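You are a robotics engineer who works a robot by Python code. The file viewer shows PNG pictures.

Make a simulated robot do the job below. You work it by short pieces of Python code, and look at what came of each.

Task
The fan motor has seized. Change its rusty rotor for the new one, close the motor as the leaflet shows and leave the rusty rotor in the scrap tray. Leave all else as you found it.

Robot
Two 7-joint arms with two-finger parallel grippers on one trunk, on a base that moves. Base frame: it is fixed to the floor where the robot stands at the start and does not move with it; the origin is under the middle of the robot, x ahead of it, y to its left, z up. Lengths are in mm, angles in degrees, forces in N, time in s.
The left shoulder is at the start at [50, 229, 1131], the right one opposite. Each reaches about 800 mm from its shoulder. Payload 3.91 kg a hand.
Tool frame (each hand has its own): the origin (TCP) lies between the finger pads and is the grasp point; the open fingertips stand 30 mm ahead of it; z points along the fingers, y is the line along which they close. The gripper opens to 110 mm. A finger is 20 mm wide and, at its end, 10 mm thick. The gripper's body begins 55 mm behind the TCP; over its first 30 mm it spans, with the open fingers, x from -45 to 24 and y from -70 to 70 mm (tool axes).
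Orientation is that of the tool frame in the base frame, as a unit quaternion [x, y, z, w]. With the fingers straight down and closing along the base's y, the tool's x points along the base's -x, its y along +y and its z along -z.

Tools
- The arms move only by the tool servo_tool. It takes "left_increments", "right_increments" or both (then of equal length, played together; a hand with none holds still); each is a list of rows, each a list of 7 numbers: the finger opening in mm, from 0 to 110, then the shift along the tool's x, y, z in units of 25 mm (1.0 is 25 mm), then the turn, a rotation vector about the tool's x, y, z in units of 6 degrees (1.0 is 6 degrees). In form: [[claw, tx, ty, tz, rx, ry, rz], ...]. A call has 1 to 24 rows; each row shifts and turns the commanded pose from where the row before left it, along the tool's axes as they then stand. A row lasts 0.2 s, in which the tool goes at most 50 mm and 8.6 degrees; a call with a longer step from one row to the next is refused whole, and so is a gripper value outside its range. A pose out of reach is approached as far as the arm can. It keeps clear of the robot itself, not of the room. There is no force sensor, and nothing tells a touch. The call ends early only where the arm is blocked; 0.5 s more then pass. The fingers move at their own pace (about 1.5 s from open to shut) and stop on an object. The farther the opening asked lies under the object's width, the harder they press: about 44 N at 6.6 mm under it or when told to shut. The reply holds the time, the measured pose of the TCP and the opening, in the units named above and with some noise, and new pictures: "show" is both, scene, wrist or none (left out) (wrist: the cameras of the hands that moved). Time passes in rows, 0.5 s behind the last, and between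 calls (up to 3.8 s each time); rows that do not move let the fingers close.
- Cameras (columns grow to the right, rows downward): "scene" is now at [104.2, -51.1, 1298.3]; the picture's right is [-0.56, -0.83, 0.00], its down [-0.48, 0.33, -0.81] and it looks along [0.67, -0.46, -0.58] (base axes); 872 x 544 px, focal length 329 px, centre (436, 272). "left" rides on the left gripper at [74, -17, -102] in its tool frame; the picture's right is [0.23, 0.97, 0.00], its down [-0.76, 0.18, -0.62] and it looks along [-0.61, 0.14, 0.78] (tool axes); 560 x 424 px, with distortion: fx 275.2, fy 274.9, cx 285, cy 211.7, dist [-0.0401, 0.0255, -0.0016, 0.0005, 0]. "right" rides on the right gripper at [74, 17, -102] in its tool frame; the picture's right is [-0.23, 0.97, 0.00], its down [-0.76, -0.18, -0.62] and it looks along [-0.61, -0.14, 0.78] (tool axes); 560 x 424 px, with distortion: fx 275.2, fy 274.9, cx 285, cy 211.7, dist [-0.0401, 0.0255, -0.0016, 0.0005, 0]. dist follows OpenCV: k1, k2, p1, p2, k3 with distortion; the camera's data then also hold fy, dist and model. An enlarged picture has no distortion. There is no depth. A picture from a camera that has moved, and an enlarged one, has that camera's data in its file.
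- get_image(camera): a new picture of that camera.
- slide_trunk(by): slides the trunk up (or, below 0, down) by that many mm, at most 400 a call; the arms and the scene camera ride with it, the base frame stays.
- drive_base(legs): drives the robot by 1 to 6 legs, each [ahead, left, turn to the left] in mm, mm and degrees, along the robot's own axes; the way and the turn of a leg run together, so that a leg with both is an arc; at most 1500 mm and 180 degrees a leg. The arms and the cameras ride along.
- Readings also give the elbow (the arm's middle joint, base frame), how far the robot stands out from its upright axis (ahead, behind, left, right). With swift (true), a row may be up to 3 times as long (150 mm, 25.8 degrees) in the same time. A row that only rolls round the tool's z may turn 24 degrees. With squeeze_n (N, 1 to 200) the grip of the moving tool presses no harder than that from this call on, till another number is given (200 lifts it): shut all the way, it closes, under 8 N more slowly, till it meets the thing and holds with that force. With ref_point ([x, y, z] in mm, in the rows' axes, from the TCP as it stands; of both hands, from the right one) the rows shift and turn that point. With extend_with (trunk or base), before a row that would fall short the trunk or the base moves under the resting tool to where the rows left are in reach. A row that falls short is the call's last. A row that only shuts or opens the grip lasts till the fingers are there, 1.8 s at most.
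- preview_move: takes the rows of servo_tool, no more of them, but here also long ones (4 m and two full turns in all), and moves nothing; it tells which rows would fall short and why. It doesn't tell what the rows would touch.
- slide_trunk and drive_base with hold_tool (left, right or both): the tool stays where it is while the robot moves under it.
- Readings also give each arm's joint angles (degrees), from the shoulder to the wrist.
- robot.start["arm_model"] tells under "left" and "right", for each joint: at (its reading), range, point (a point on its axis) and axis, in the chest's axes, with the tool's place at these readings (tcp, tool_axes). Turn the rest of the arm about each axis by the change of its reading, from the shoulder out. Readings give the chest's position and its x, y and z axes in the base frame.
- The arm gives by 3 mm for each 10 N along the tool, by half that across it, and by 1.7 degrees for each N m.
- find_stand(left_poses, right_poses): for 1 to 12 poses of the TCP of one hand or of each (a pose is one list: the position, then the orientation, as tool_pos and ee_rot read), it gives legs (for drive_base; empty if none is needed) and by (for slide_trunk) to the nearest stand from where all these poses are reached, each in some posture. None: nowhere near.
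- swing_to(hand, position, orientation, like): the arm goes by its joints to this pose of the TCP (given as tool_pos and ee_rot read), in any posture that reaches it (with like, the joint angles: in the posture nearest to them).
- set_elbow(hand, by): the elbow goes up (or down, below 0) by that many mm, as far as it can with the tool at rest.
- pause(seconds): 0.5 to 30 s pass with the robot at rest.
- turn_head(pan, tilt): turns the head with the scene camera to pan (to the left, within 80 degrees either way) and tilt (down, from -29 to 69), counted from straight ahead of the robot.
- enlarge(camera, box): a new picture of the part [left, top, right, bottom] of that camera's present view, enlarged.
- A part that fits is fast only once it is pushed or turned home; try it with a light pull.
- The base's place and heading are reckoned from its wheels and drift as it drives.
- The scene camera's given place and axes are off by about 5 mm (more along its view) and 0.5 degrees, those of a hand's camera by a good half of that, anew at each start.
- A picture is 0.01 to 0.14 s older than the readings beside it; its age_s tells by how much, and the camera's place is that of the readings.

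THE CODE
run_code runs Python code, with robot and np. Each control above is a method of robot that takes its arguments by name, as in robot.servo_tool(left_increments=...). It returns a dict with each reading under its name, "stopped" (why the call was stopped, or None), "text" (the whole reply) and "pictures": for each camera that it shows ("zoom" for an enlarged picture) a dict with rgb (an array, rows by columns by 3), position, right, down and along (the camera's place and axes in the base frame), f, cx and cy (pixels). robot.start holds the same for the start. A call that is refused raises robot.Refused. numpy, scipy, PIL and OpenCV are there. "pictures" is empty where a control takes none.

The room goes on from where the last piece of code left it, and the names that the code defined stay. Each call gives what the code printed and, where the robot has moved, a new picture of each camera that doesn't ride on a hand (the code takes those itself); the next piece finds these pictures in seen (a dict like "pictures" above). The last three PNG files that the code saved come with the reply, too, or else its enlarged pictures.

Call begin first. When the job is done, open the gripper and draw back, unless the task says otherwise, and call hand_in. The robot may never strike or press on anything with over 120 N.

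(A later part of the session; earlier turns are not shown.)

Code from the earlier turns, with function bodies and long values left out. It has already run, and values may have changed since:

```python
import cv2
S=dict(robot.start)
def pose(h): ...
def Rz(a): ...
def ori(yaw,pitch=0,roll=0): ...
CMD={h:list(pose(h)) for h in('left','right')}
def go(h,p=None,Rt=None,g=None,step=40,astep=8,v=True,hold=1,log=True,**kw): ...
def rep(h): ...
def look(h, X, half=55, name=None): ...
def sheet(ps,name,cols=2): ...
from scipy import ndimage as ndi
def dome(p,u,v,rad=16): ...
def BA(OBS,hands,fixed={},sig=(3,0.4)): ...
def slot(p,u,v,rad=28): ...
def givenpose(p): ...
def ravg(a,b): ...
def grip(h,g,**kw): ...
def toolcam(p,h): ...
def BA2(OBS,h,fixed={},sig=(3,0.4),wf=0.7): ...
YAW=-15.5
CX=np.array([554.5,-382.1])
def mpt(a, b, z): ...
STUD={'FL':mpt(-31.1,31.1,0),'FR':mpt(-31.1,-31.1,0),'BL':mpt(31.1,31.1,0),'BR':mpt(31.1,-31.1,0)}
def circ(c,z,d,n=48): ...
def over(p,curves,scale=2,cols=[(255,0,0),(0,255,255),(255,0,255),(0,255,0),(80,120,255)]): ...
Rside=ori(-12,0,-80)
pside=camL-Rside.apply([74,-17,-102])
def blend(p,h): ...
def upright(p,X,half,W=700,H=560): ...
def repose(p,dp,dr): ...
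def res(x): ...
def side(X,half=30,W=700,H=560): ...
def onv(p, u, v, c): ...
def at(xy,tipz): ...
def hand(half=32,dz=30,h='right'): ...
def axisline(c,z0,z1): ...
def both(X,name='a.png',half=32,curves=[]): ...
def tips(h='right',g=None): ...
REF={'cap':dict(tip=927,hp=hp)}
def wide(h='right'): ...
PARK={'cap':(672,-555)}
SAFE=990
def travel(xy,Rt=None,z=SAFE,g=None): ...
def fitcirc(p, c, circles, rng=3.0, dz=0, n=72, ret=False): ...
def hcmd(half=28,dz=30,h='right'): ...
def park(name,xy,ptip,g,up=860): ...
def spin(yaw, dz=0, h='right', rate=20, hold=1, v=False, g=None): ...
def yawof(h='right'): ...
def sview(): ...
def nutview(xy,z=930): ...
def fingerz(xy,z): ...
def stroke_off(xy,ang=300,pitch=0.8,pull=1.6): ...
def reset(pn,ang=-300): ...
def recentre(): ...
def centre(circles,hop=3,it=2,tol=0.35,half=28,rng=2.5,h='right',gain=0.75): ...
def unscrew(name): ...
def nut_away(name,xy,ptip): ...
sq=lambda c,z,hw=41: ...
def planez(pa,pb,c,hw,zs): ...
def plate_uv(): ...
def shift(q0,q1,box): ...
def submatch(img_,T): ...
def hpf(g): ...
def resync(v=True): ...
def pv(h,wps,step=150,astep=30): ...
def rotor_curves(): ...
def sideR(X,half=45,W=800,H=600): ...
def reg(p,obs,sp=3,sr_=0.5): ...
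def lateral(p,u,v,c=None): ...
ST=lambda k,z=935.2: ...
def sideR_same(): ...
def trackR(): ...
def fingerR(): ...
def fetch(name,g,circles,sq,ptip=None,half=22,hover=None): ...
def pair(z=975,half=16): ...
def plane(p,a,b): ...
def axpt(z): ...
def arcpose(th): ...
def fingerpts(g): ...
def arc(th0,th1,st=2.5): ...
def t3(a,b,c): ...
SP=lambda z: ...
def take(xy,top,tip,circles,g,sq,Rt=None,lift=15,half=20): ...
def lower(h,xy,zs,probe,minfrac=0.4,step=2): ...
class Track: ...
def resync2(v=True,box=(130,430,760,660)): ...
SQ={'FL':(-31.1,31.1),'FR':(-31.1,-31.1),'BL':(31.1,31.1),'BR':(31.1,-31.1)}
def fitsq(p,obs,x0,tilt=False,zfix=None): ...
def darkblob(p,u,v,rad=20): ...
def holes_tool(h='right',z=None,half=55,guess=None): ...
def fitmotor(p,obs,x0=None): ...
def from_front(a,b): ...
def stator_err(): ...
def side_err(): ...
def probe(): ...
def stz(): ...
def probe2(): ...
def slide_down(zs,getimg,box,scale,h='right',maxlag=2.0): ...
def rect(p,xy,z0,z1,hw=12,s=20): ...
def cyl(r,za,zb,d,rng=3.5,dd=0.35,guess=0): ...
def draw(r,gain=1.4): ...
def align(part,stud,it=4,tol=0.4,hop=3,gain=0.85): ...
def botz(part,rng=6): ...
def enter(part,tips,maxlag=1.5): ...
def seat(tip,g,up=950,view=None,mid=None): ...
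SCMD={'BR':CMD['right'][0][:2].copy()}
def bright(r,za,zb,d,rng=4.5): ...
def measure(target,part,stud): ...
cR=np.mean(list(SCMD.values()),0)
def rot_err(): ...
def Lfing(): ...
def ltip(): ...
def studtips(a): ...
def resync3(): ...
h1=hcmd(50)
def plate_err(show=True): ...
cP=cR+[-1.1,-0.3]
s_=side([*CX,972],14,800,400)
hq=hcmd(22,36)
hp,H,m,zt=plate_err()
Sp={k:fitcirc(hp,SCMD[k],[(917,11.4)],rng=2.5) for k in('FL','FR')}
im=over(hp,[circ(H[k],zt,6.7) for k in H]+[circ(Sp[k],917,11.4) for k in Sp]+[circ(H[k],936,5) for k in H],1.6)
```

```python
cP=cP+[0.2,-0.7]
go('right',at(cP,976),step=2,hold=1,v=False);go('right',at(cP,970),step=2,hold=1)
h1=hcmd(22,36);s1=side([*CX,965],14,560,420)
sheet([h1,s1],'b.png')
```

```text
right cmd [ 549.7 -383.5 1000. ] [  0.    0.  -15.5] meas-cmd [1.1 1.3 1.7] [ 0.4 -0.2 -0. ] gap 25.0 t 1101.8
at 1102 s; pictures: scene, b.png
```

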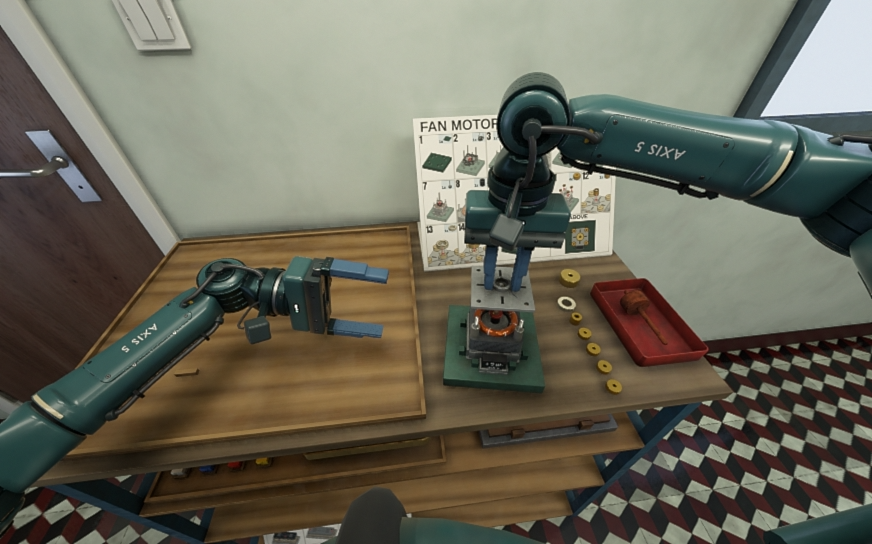

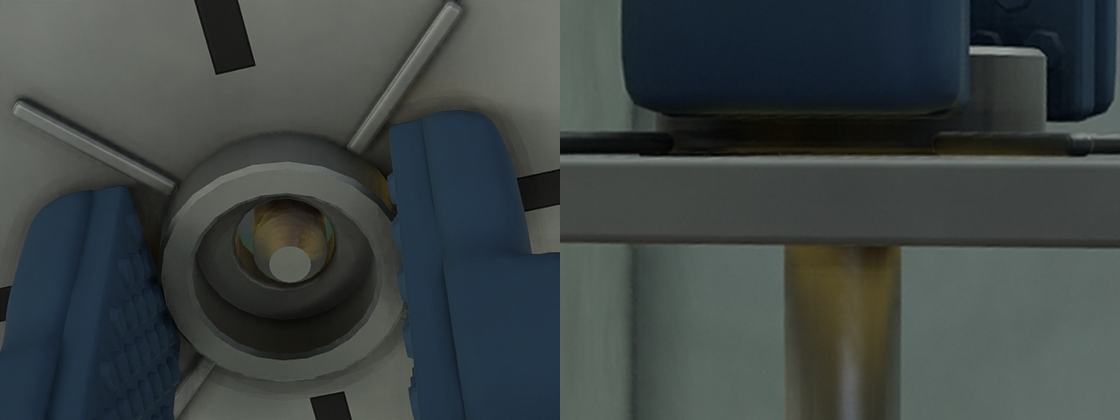

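```python
cP=cP+[0.3,0.3]
go('right',at(cP,950),step=4,hold=0,v=False);go('right',at(cP,942.5),step=2,hold=2)
def corner_views():
    p=CMD['right'][0];tip=p[2]-30
    return [look('right',[*(p[:2]+Rz(YAW).apply([*SQ[k],0])[:2]),tip-2],9) for k in('FR','FL')]
s_=side([*CX,938],30,1120,420)
cv=corner_views()
sheet([np.hstack([c['rgb'] for c in cv]),s_],'a.png',1)
```

```text
right cmd [ 550.  -383.2  972.5] [  0.    0.  -15.5] meas-cmd [1.4 1.2 0.3] [ 0.5 -0.1 -0. ] gap 25.0 t 1104.6
at 1105 s; pictures: scene, a.png
```

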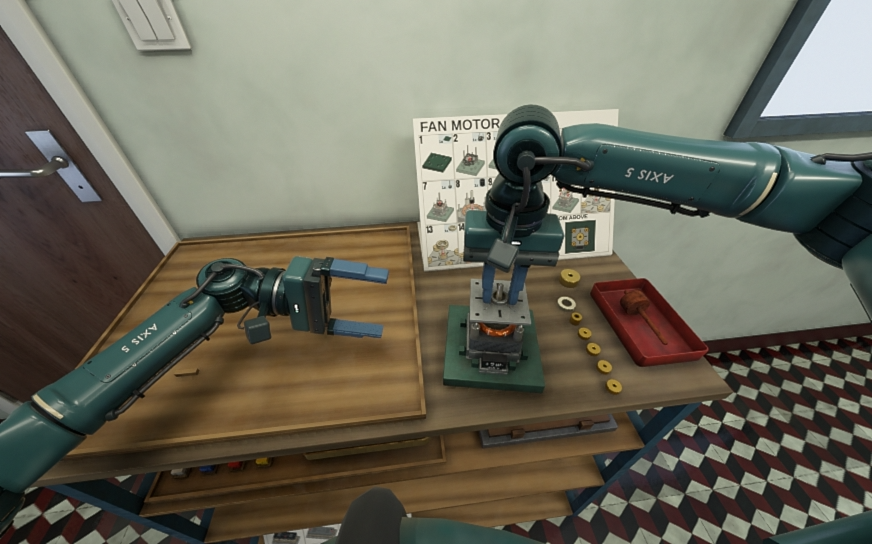

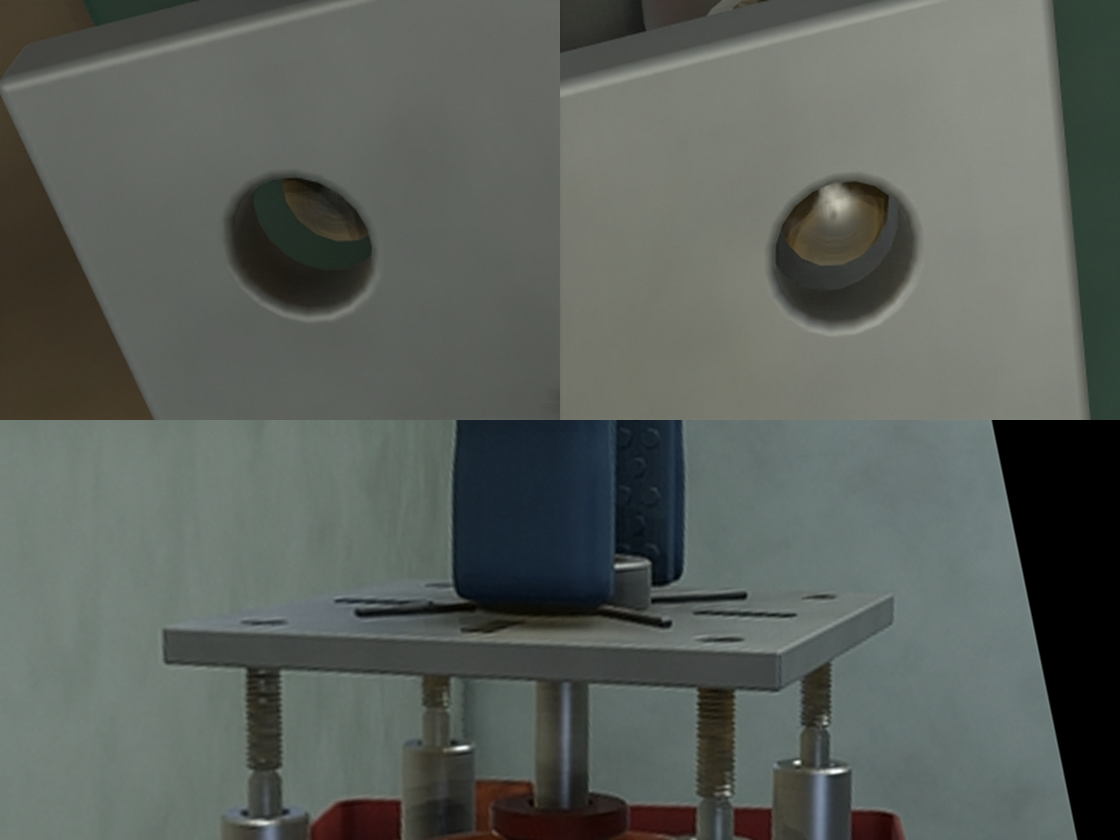

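```python
cP=cP+[0.4,0.1]
for z in (940,937.5,935):
    go('right',at(cP,z),step=2,hold=1,v=False);f,q=fingerz(CX,z);print(z,round(f-z,1),np.round(pose('right')[0]-CMD['right'][0],1))
s_=side([*CX,935],30,1120,420)
cv=corner_views()
sheet([np.hstack([c['rgb'] for c in cv]),s_],'a.png',1)
```

```text
940 -0.5 [1.9 0.3 2.9]
937.5 -0.7 [1.3 2.1 2.7]
935 -1.0 [1.8 3.3 1.8]
at 1107 s; pictures: scene, a.png
```

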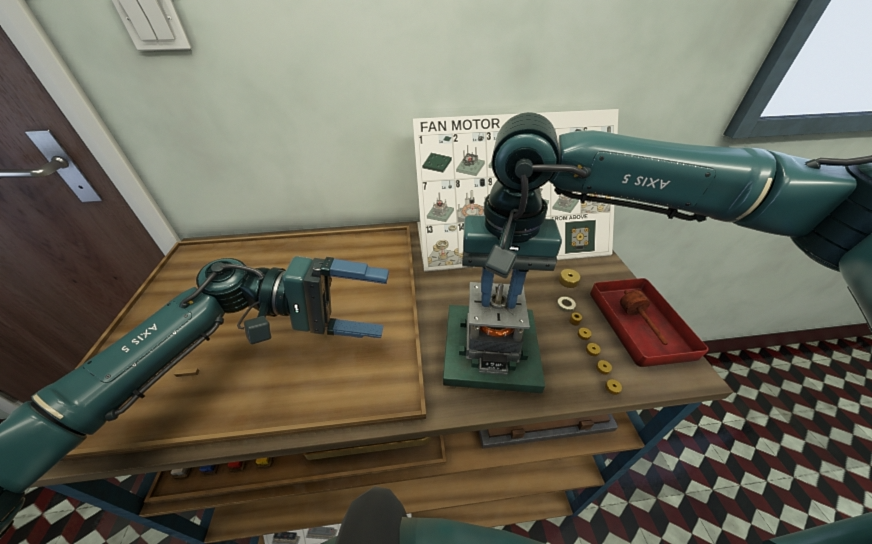

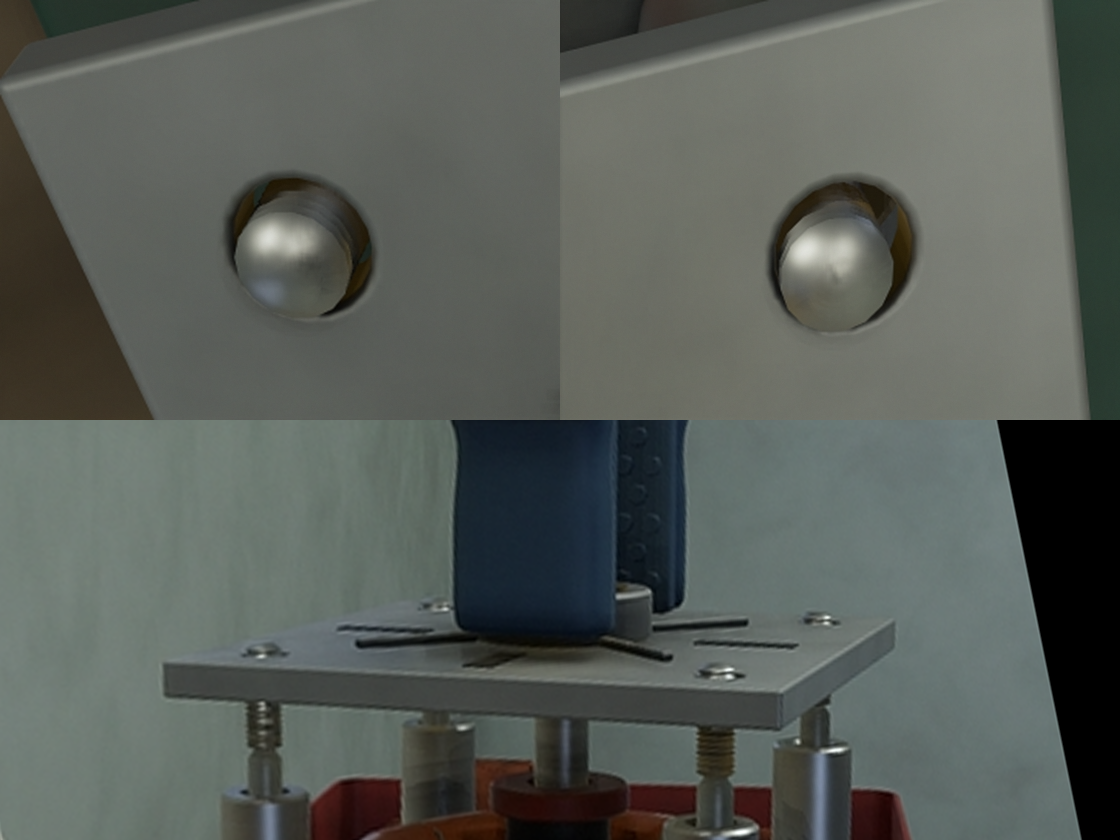

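```python
cP=cP+[0.2,-0.2]
for z in (930,925,922.5,921):
    go('right',at(cP,z),step=2,hold=1,v=False);f,q=fingerz(CX,z);print(z,round(f-z,1),np.round(pose('right')[0]-CMD['right'][0],1))
a=sview();grip('right',34)
go('right',at(cP,935),step=4,hold=1,v=False)
b=sview()
sheet([a,b],'a.png')
```

```text
930 -1.9 [3.  3.  2.7]
925 -1.7 [2.4 2.8 3.1]
922.5 -2.1 [2.5 1.6 1. ]
921 -1.9 [2.2 2.9 2.3]
at 1112 s; pictures: scene, a.png
```

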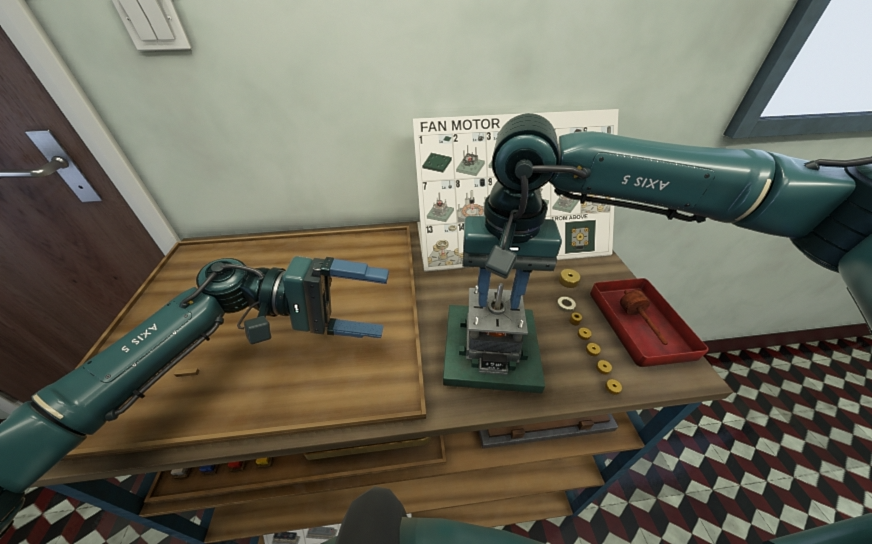

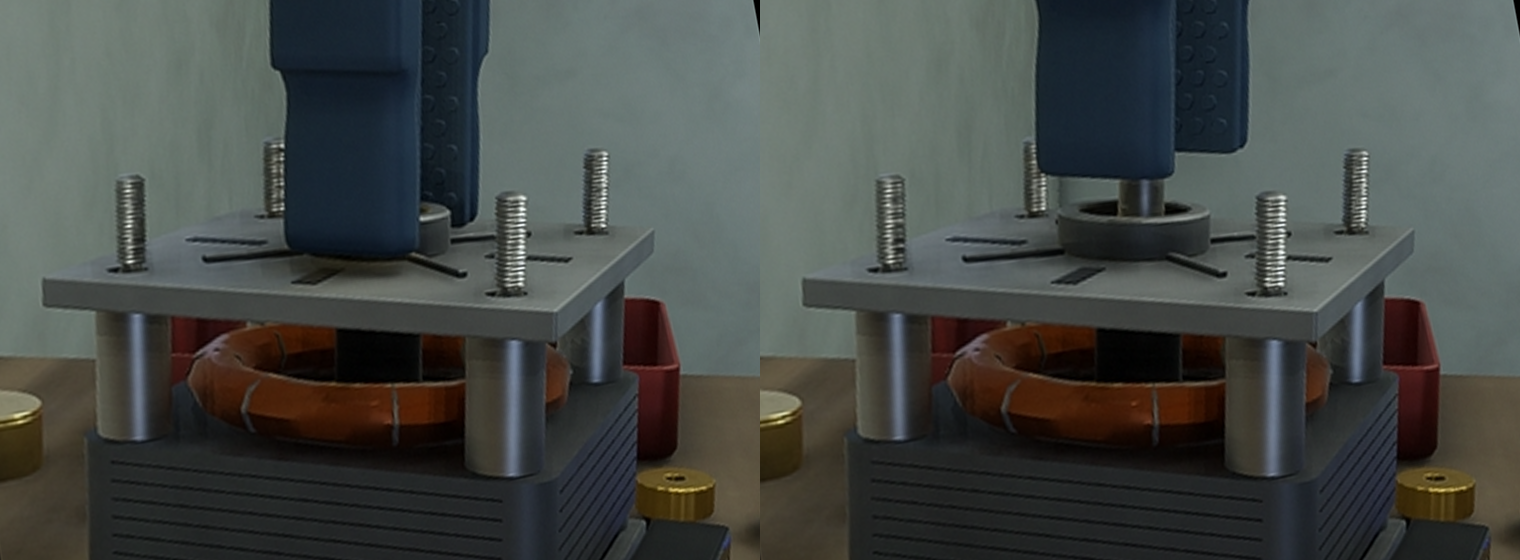

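```python
go('right',at(cP,SAFE),step=12,hold=1,v=False)
REF['plate_side']=sview()
print({k:list(REF[k].keys()) for k in('FL','BR','FR','BL','bush','felt','cap')})
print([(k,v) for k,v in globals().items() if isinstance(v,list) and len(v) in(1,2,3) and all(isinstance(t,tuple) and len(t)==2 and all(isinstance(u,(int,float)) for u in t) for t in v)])
xy=np.array(PARK['BR'],float)+[-2.5,-1.5]
travel(xy,g=30)
go('right',at(xy,860),step=30,hold=0,v=False);go('right',at(xy,840),step=8,hold=2)
hp=look('right',[*xy,830],26)
for d in (18.5,19,19.5,20,20.5):
    c,s_=fitcirc(hp,xy,[(833.3,d),(833.3,5.8)],rng=5,ret=True);print(d,np.round(c,2),round(s_,2))
sheet([over(hp,[circ(c,833.3,20),circ(c,833.3,5.8)],1.4),REF['BR']['park'],REF['plate_side']],'a.png',2)
```

```text
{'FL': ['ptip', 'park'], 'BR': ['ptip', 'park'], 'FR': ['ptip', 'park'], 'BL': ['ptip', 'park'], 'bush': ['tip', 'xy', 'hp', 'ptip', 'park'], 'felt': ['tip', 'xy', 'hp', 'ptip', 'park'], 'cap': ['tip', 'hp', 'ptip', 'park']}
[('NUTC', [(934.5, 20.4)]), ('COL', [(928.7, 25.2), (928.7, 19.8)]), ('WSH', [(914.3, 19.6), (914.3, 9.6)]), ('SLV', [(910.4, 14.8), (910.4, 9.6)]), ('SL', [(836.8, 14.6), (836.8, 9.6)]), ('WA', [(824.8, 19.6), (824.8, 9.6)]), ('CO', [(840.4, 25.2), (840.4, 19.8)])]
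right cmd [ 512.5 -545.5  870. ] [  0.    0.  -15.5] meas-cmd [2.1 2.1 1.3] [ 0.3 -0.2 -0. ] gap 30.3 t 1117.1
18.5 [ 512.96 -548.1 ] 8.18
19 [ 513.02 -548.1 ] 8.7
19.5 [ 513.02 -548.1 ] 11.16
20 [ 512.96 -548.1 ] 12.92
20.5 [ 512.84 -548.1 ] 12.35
at 1117 s; pictures: scene, a.png
```

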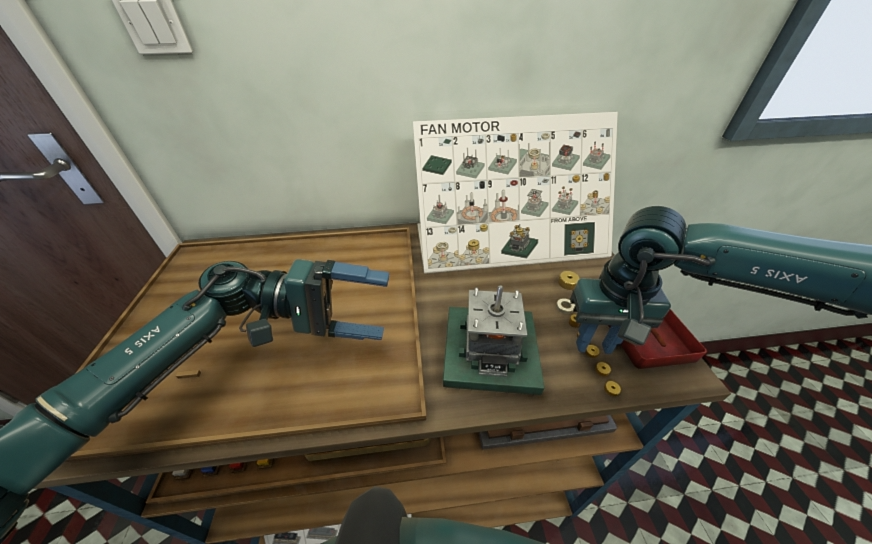

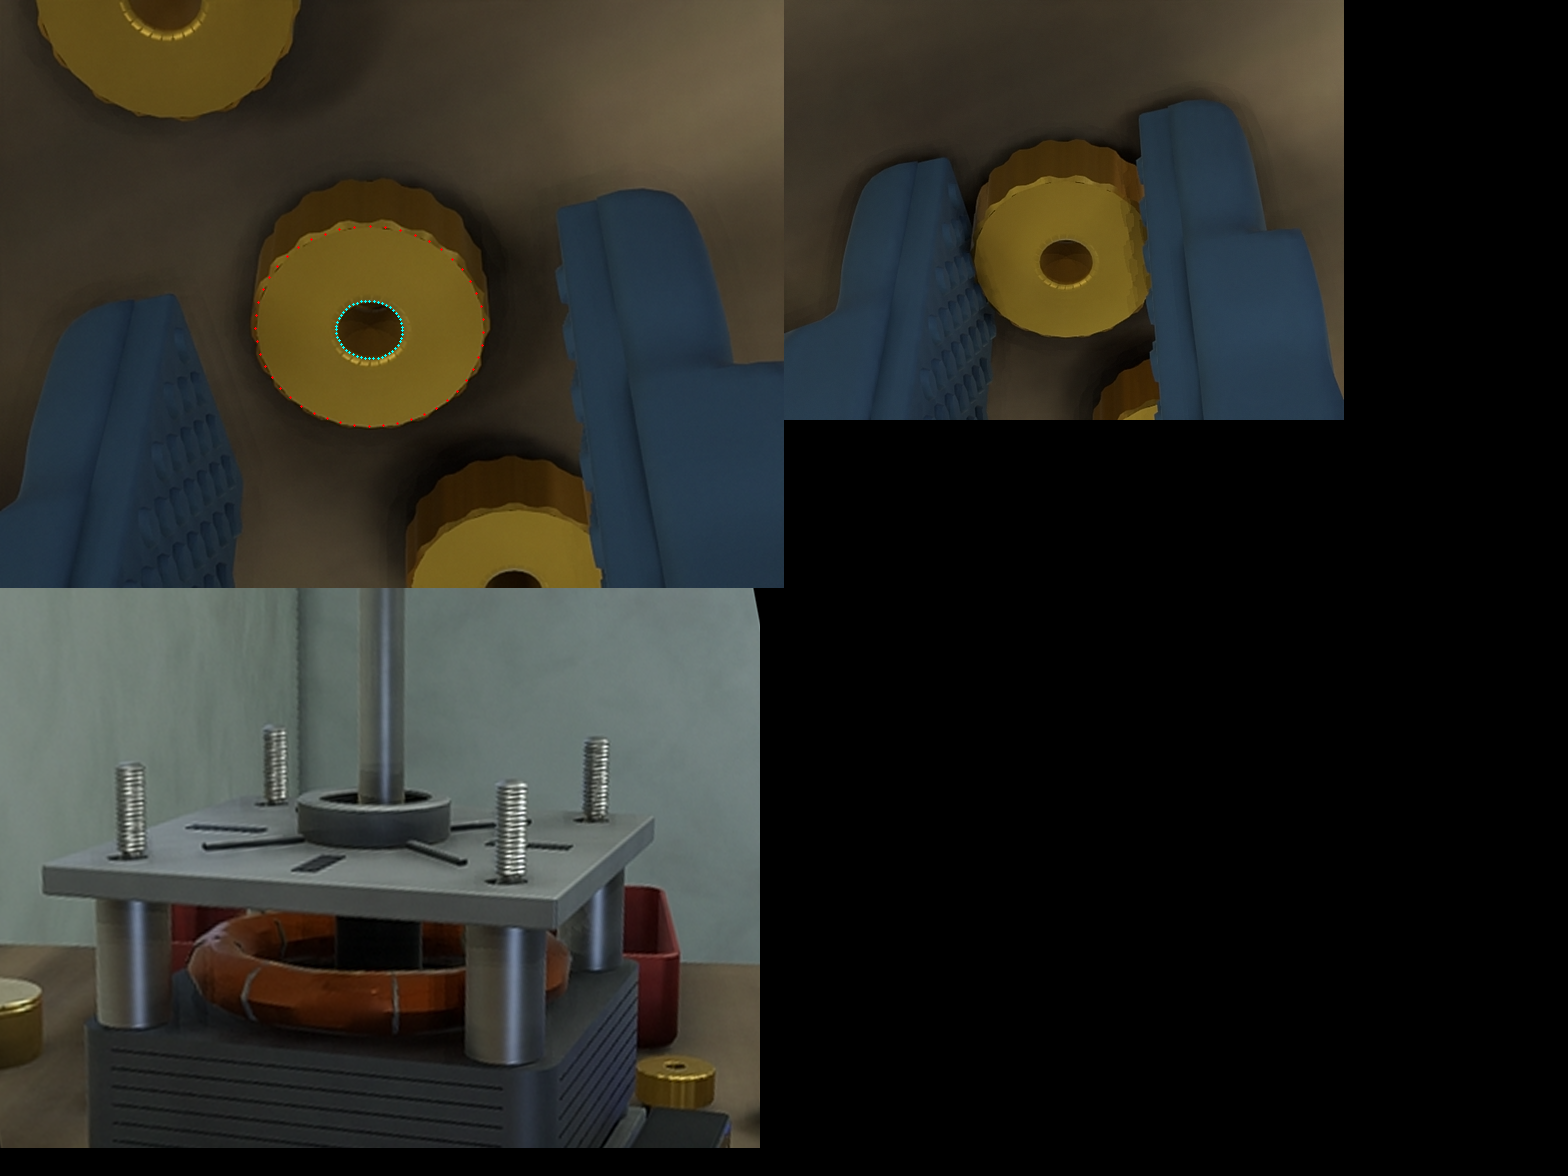

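```python
NT=[(832.8,20.1),(832.8,5.8)]
go('right',at(c,837),step=4,hold=1,v=False)
go('right',at(c,823.3),step=4,hold=2,v=False)
c,hp=centre(NT,half=18,it=2,tol=0.45)
grip('right',0,squeeze_n=20);rep('right')
go('right',at(CMD['right'][0],840),step=4,hold=1,v=False);h1=hcmd(20)
assert 18<S['right_finger_gap']<22
k='BR';xy=SCMD[k]+[0,-0.3]
travel(xy);go('right',at(xy,955),step=12,hold=0,v=False);go('right',at(xy,945),step=4,hold=2)
s_=side([*STUD[k][:2],938],16,700,560);hq=look('right',[*xy,938],22)
sheet([h1,s_,hq],'a.png',2)
```

```text
off [ 0.08 -0.52] sc 12.5;  off [-0.82  0.62] sc 12.4;  off [0.02 0.56] sc 12.3;
right cmd [ 512.3 -548.   853.3] [  0.    0.  -15.5] meas-cmd [2.7 1.9 1.9] [ 0.3 -0.2 -0. ] gap 20.1 t 1122.7
right cmd [ 572.4 -421.2  975. ] [  0.    0.  -15.5] meas-cmd [0.5 3.4 1.6] [ 0.3 -0.2 -0. ] gap 20.1 t 1129.3
at 1129 s; pictures: scene, a.png
```

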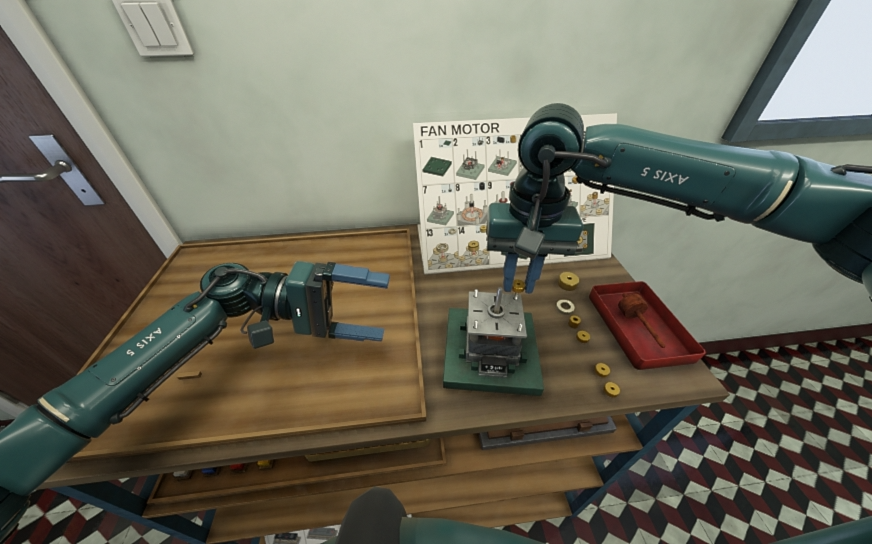

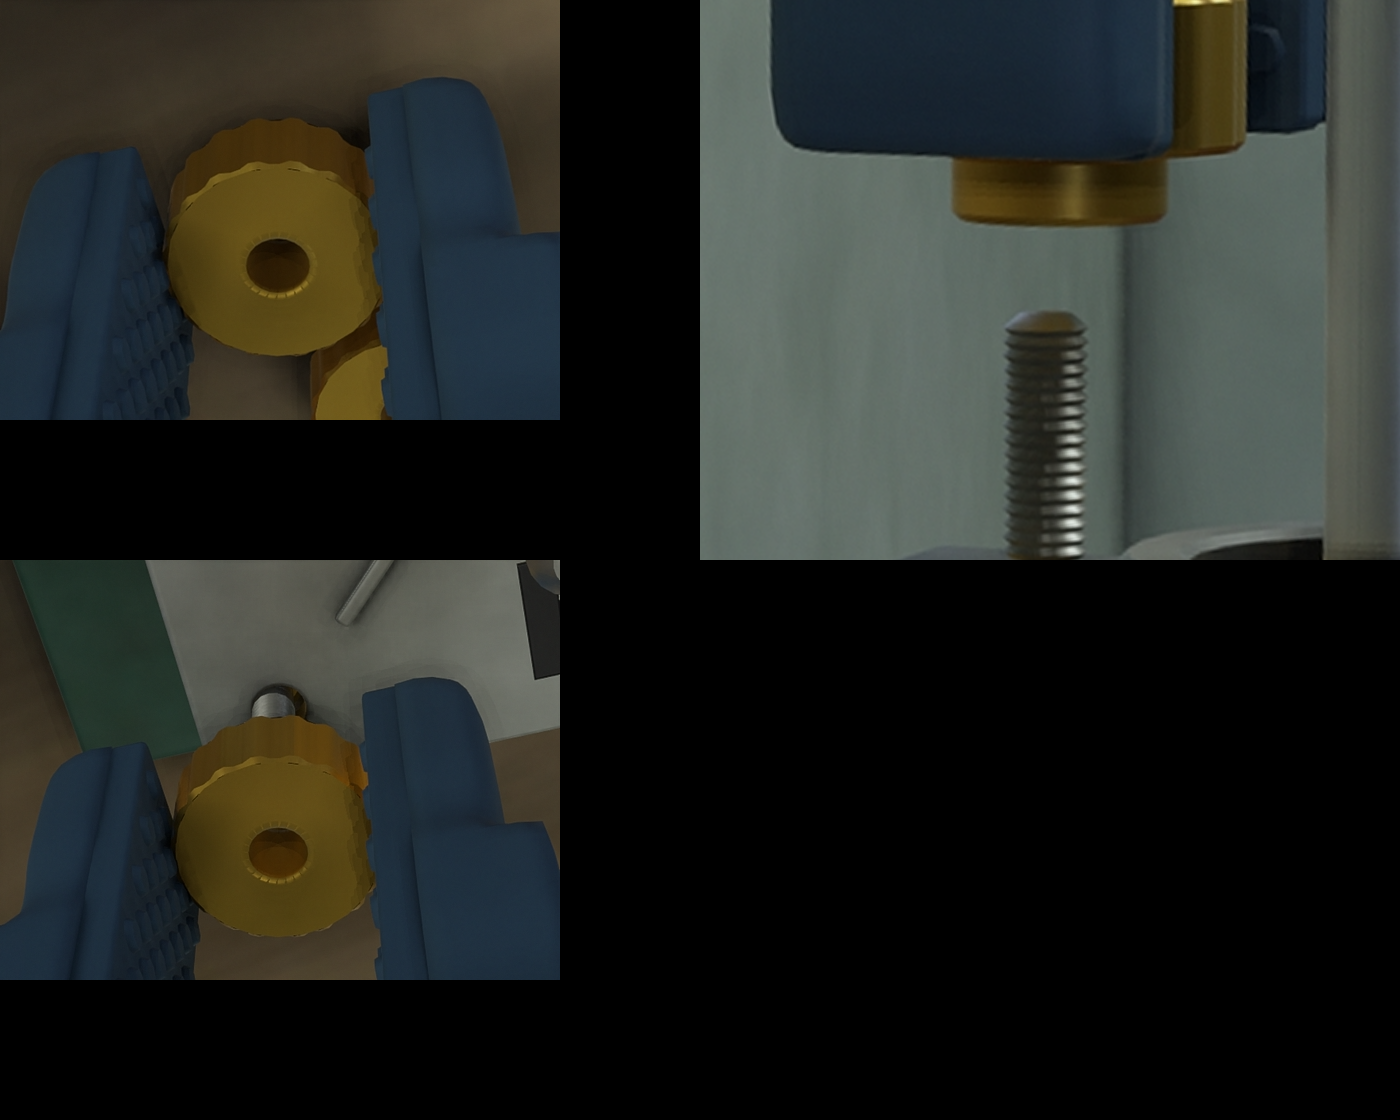

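```python
P_NT=dict(bot=4.1,d=12.2,band=(1.0,3.0),circ=[(9.5,20.1),(9.5,5.8)],rin=3.2,g=-3.5)
S_NT=dict(tip=936.1,d=4.7,band=(2.5,11),hd=4.9,hband=(14.5,17.5),lookz=2,half=22)
e,ims=measure(None,P_NT,S_NT)
sheet(ims,'a.png')
```

```text
side -3.3 -3.95 hand -0.08 5.1 -> move [ 1.26 -6.68]
at 1129 s; pictures: a.png
```

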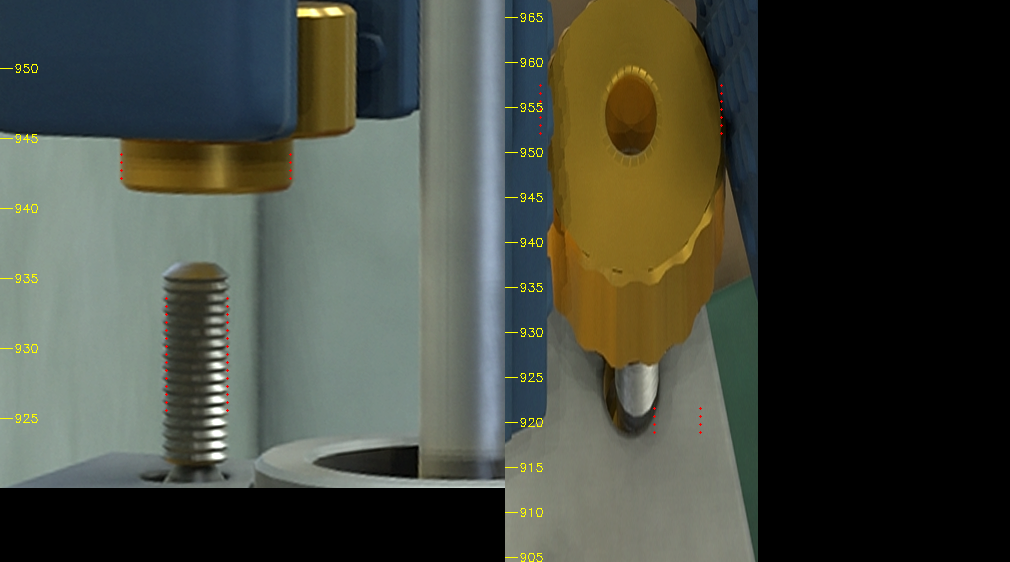

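```python
def measure(target,part,stud):
    p=CMD['right'][0];tip=p[2]-30;xy=p[:2].copy();zb=tip-part['bot'];zt=stud['tip']
    sv=side([*xy,(zb+zt)/2+1],22,600,700);r1=rect(sv,xy,zt-16,zb+14,part.get('hw',18),14)
    a1=cyl(r1,zb+part['band'][0],zb+part['band'][1],part['d'],rng=2.5,guess=part.get('g',-3));b1=cyl(r1,zt-stud['band'][1],zt-stud['band'][0],stud['d'],rng=4,guess=part.get('g',-3))
    hp=look('right',[*xy,zt+stud.get('lookz',6)],stud.get('half',24));r2=rect(hp,xy,zt-stud['hband'][1]-14,tip+22,part.get('hw2',14),9)
    c=fitcirc(hp,xy,[(tip+z,d) for z,d in part['circ']],rng=2.5);a2=(c-xy)@r2['n']
    b2=(bright(r2,zt-stud['hband'][1],zt-stud['hband'][0],stud['hd'],rng=4.5) if stud.get('bright',True) else cyl(r2,zt-stud['hband'][1],zt-stud['hband'][0],stud['hd'],rng=stud.get('rng',4.5),dd=0.2))
    r2['marks'].append((a2,part['circ'][0][1],tip+part['circ'][0][0]-3,tip+part['circ'][0][0]+3))
    e=np.linalg.solve(np.stack([r1['n'],r2['n']]),[b1-a1,b2-a2])
    print('  side',round(a1,2),round(b1,2),'hand',round(a2,2),round(b2,2),'-> move',np.round(e,2))
    return e,[draw(r1),draw(r2)]
S_NT.update(hband=(11,13.5),bright=False,rng=2.5)
e,ims0=measure(None,P_NT,S_NT)
e,ims=align(P_NT,S_NT,it=2,tol=0.5,gain=0.7)
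sheet(ims0+ims,'a.png',2)
```

```text
side -3.25 -3.95 hand -0.08 0.5 -> move [ 0.81 -1.13]
  side -3.25 -3.95 hand -0.08 0.5 -> move [ 0.81 -1.13]
  side -3.4 -0.8 hand -0.08 -0.1 -> move [-2.76  1.59]
  side -3.25 -5.35 hand -0.08 -0.45 -> move [ 2.18 -0.81]
at 1132 s; pictures: scene, a.png
```

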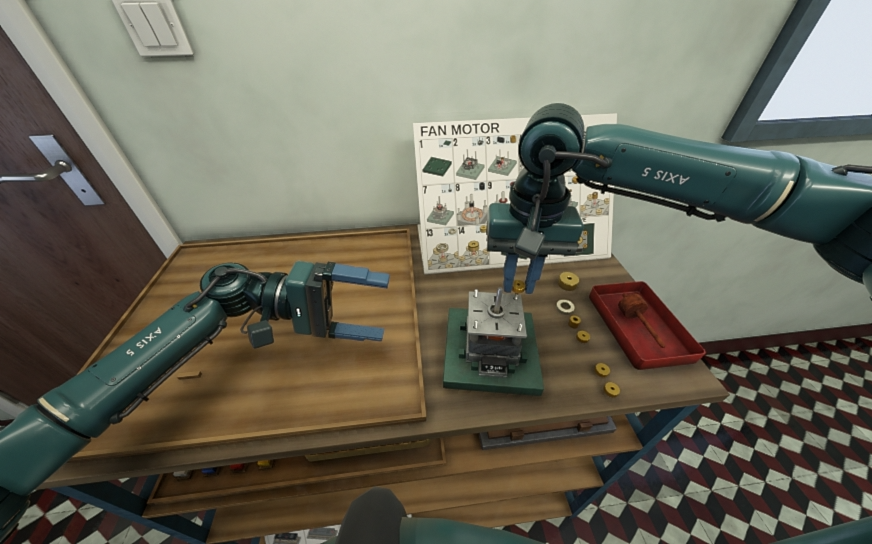

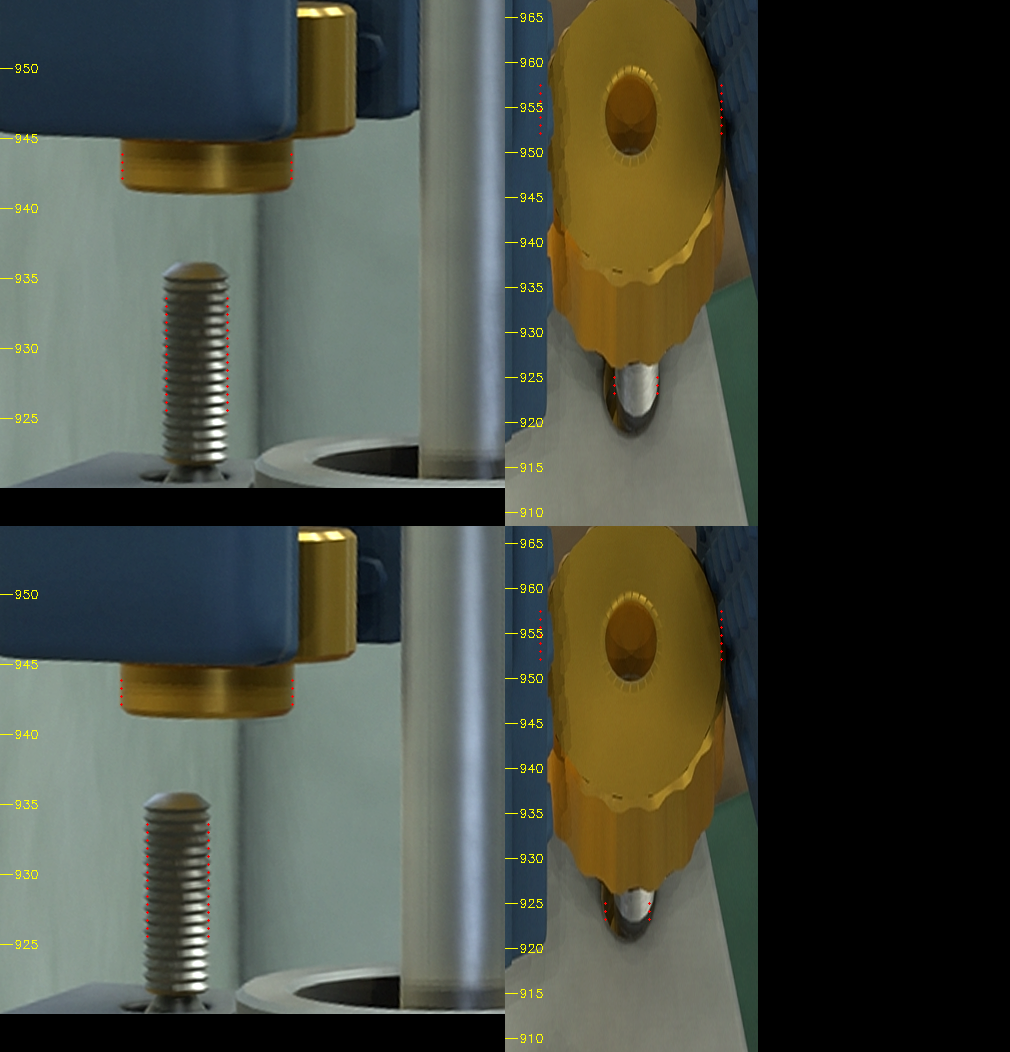

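```python
def thread(r,za,zb,d,guess=-3.5,rng=5):
    s=r['s'];g=r['rgb'].astype(np.float32).mean(2)[int((r['z1']-zb)*s):int((r['z1']-za)*s)]
    e=np.sqrt(np.abs(np.gradient(np.log(cv2.GaussianBlur(g,(0,0),1.0)+8),axis=0)).mean(0));x=np.arange(len(e))/s-r['hw']
    cs=guess+np.arange(-rng,rng,.05);c=cs[int(np.argmax([e[np.abs(x-c)<d/2].mean() for c in cs]))]
    return cyl(r,za,zb,d,rng=0.6,dd=0.2,guess=c)
def measure(target,part,stud):
    p=CMD['right'][0];tip=p[2]-30;xy=p[:2].copy();zb=tip-part['bot'];zt=stud['tip']
    sv=side([*xy,(zb+zt)/2+1],22,600,700);r1=rect(sv,xy,zt-16,zb+14,part.get('hw',18),14)
    a1=cyl(r1,zb+part['band'][0],zb+part['band'][1],part['d'],rng=2.5,guess=part.get('g',-3))
    b1=thread(r1,zt-stud['band'][1],zt-stud['band'][0],stud['d']) if stud['d']<6 else cyl(r1,zt-stud['band'][1],zt-stud['band'][0],stud['d'],rng=3,guess=part.get('g',-3))
    hp=look('right',[*xy,zt+stud.get('lookz',6)],stud.get('half',24));r2=rect(hp,xy,zt-stud['hband'][1]-10,tip+22,part.get('hw2',14),12)
    c=fitcirc(hp,xy,[(tip+z,d) for z,d in part['circ']],rng=2.5);a2=(c-xy)@r2['n']
    b2=(bright(r2,zt-stud['hband'][1],zt-stud['hband'][0],stud['hd'],rng=4.5) if stud.get('bright',True) else cyl(r2,zt-stud['hband'][1],zt-stud['hband'][0],stud['hd'],rng=stud.get('rng',4.5),dd=0.2))
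    r2['marks'].append((a2,part['circ'][0][1],tip+part['circ'][0][0]-3,tip+part['circ'][0][0]+3))
    e=np.linalg.solve(np.stack([r1['n'],r2['n']]),[b1-a1,b2-a2])
    print('  side',round(a1,2),round(b1,2),'hand',round(a2,2),round(b2,2),'-> move',np.round(e,2))
    return e,[draw(r1),draw(r2)]
S_NT.update(hband=(6.5,11),hd=4.8)
go('right',at([573.2,-422.3],951),v=False,hold=0);go('right',at([573.2,-422.3],949),v=False,hold=2)
e,ims=measure(None,P_NT,S_NT)
sheet(ims,'a.png',2)
```

```text
side -3.35 -3.1 hand -0.08 0.1 -> move [-0.24 -0.07]
at 1133 s; pictures: scene, a.png
```

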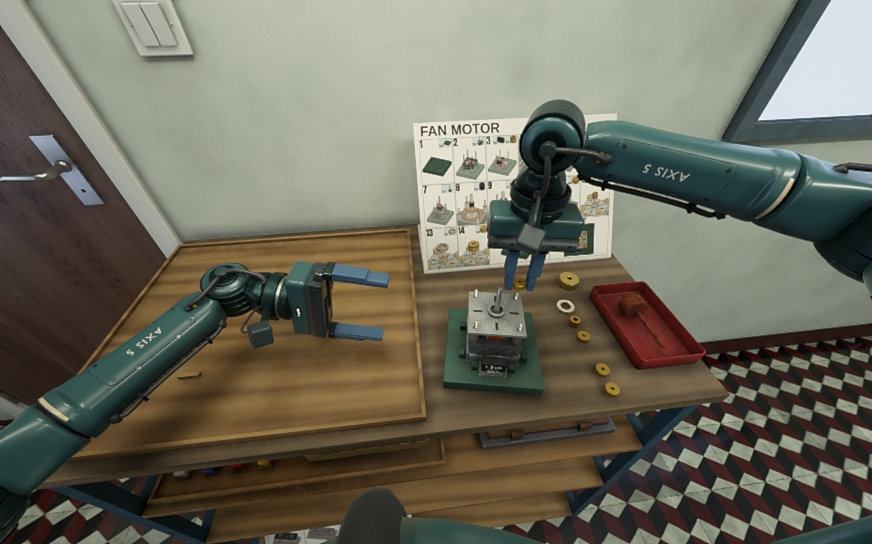

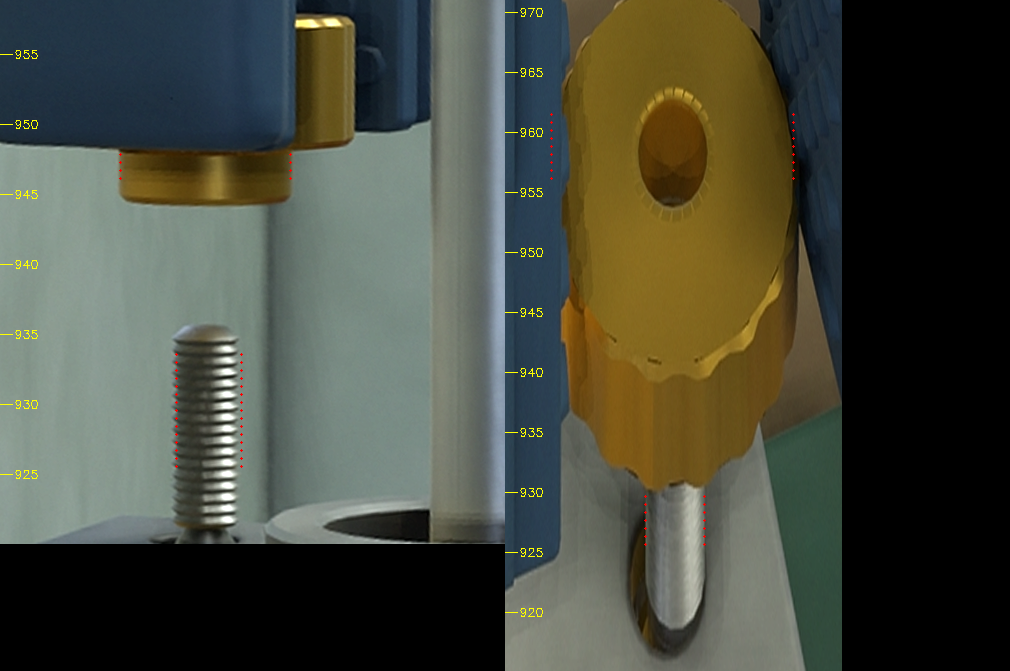

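```python
def footz(k,zexp,rng=(-1.5,4.5)):
    xy=STUD[k][:2]
    sv=side([*xy,zexp+2],13,600,520);r=rect(sv,xy,zexp-8,zexp+13,14,14)
    im=r['rgb'].astype(np.float32);s=r['s'];l=np.arange(im.shape[1])/s-r['hw']
    gold=(im[...,0]>im[...,2]*1.7+6)&(im[...,1]>im[...,2]*1.3+3)
    cols=np.where((np.abs(l)>3.0)&(np.abs(l)<5.0))[0];z=r['z1']-np.arange(im.shape[0])/s
    fr=ndi.uniform_filter1d(gold[:,cols].mean(1),3);idx=np.where(fr>0.5)[0]
    zb=z[idx.max()] if len(idx) else np.nan
    d=draw(r)
    if len(idx): cv2.line(d,(40,int(idx.max())),(80,int(idx.max())),(0,255,0),1)
    return zb,d
def nut_on(k,tips=(943,940.5,938,935.5,932,929.3)):
    ims=[];l0=None
    for z in tips:
        go('right',at(CMD['right'][0],z),step=2.5,hold=1,v=False,log=False);zb,d=footz(k,z-4.3);ims.append(d)
        lag=zb-(z-4.3);l0=lag if l0 is None else l0
        print('  tip',z,'foot',round(zb,1),'lag',round(lag-l0,1),np.round(pose('right')[0]-CMD['right'][0],1))
        if not lag-l0<1.4: return False,ims
    return True,ims
ok,ims=nut_on('BR');print(ok)
sheet(ims,'a.png',3)
```

```text
tip 943 foot 939.6 lag 0.0 [1.7 2.4 1.3]
  tip 940.5 foot 937.1 lag 0.1 [1.5 3.4 1.1]
  tip 938 foot 934.3 lag -0.3 [3.  2.1 0.7]
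  tip 935.5 foot 931.9 lag -0.1 [1.7 2.4 1. ]
  tip 932 foot 927.6 lag -0.9 [1.4 2.1 1.2]
  tip 929.3 foot 925.3 lag -0.6 [2.1 3.  1.3]
True
at 1137 s; pictures: scene, a.png
```

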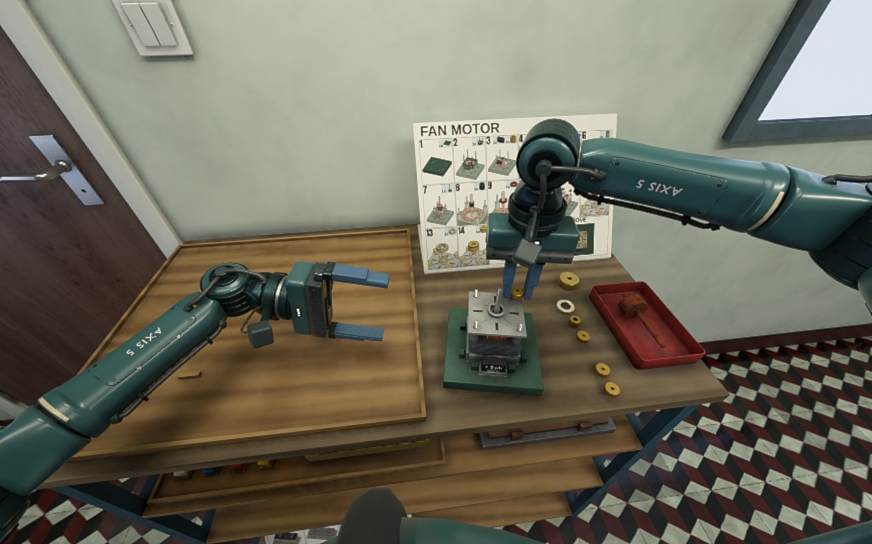

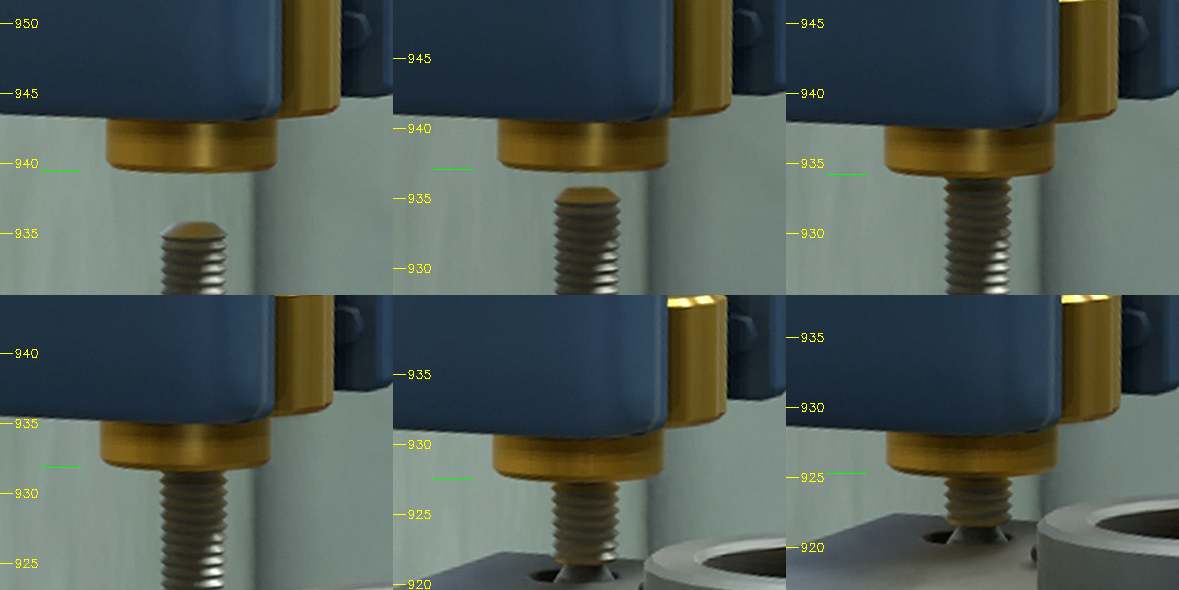

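```python
k='BR'
ok,ims=nut_on(k,(927.5,926.3,925.5))
grip('right',0,squeeze_n=30)
spin(-240,rate=15,hold=1);rep('right')
grip('right',28)
zb,d=footz(k,922.5);print(zb);ims.append(d)
spin(300,rate=20,hold=1);rep('right')
zb,d=footz(k,922.5);print(zb);ims.append(d)
sheet(ims,'a.png',3)
```

```text
tip 927.5 foot 924.1 lag 0.0 [2.6 2.7 1.1]
  tip 926.3 foot 923.0 lag 0.1 [1.8 2.4 3.1]
  tip 925.5 foot 923.0 lag 0.9 [1.8 2.4 3.9]
right cmd [ 573.2 -422.3  955.5] [  0.    0.  104.5] meas-cmd [2.  1.9 2.9] [-0.1 -0.2 -0.1] gap 20.0 t 1142.6
922.5714285714286
right cmd [ 573.2 -422.3  955.5] [ 0.   0.  44.5] meas-cmd [1.7 2.7 0.4] [ 0.3 -0.   0.2] gap 28.2 t 1147.1
922.7142857142857
at 1147 s; pictures: scene, a.png
```

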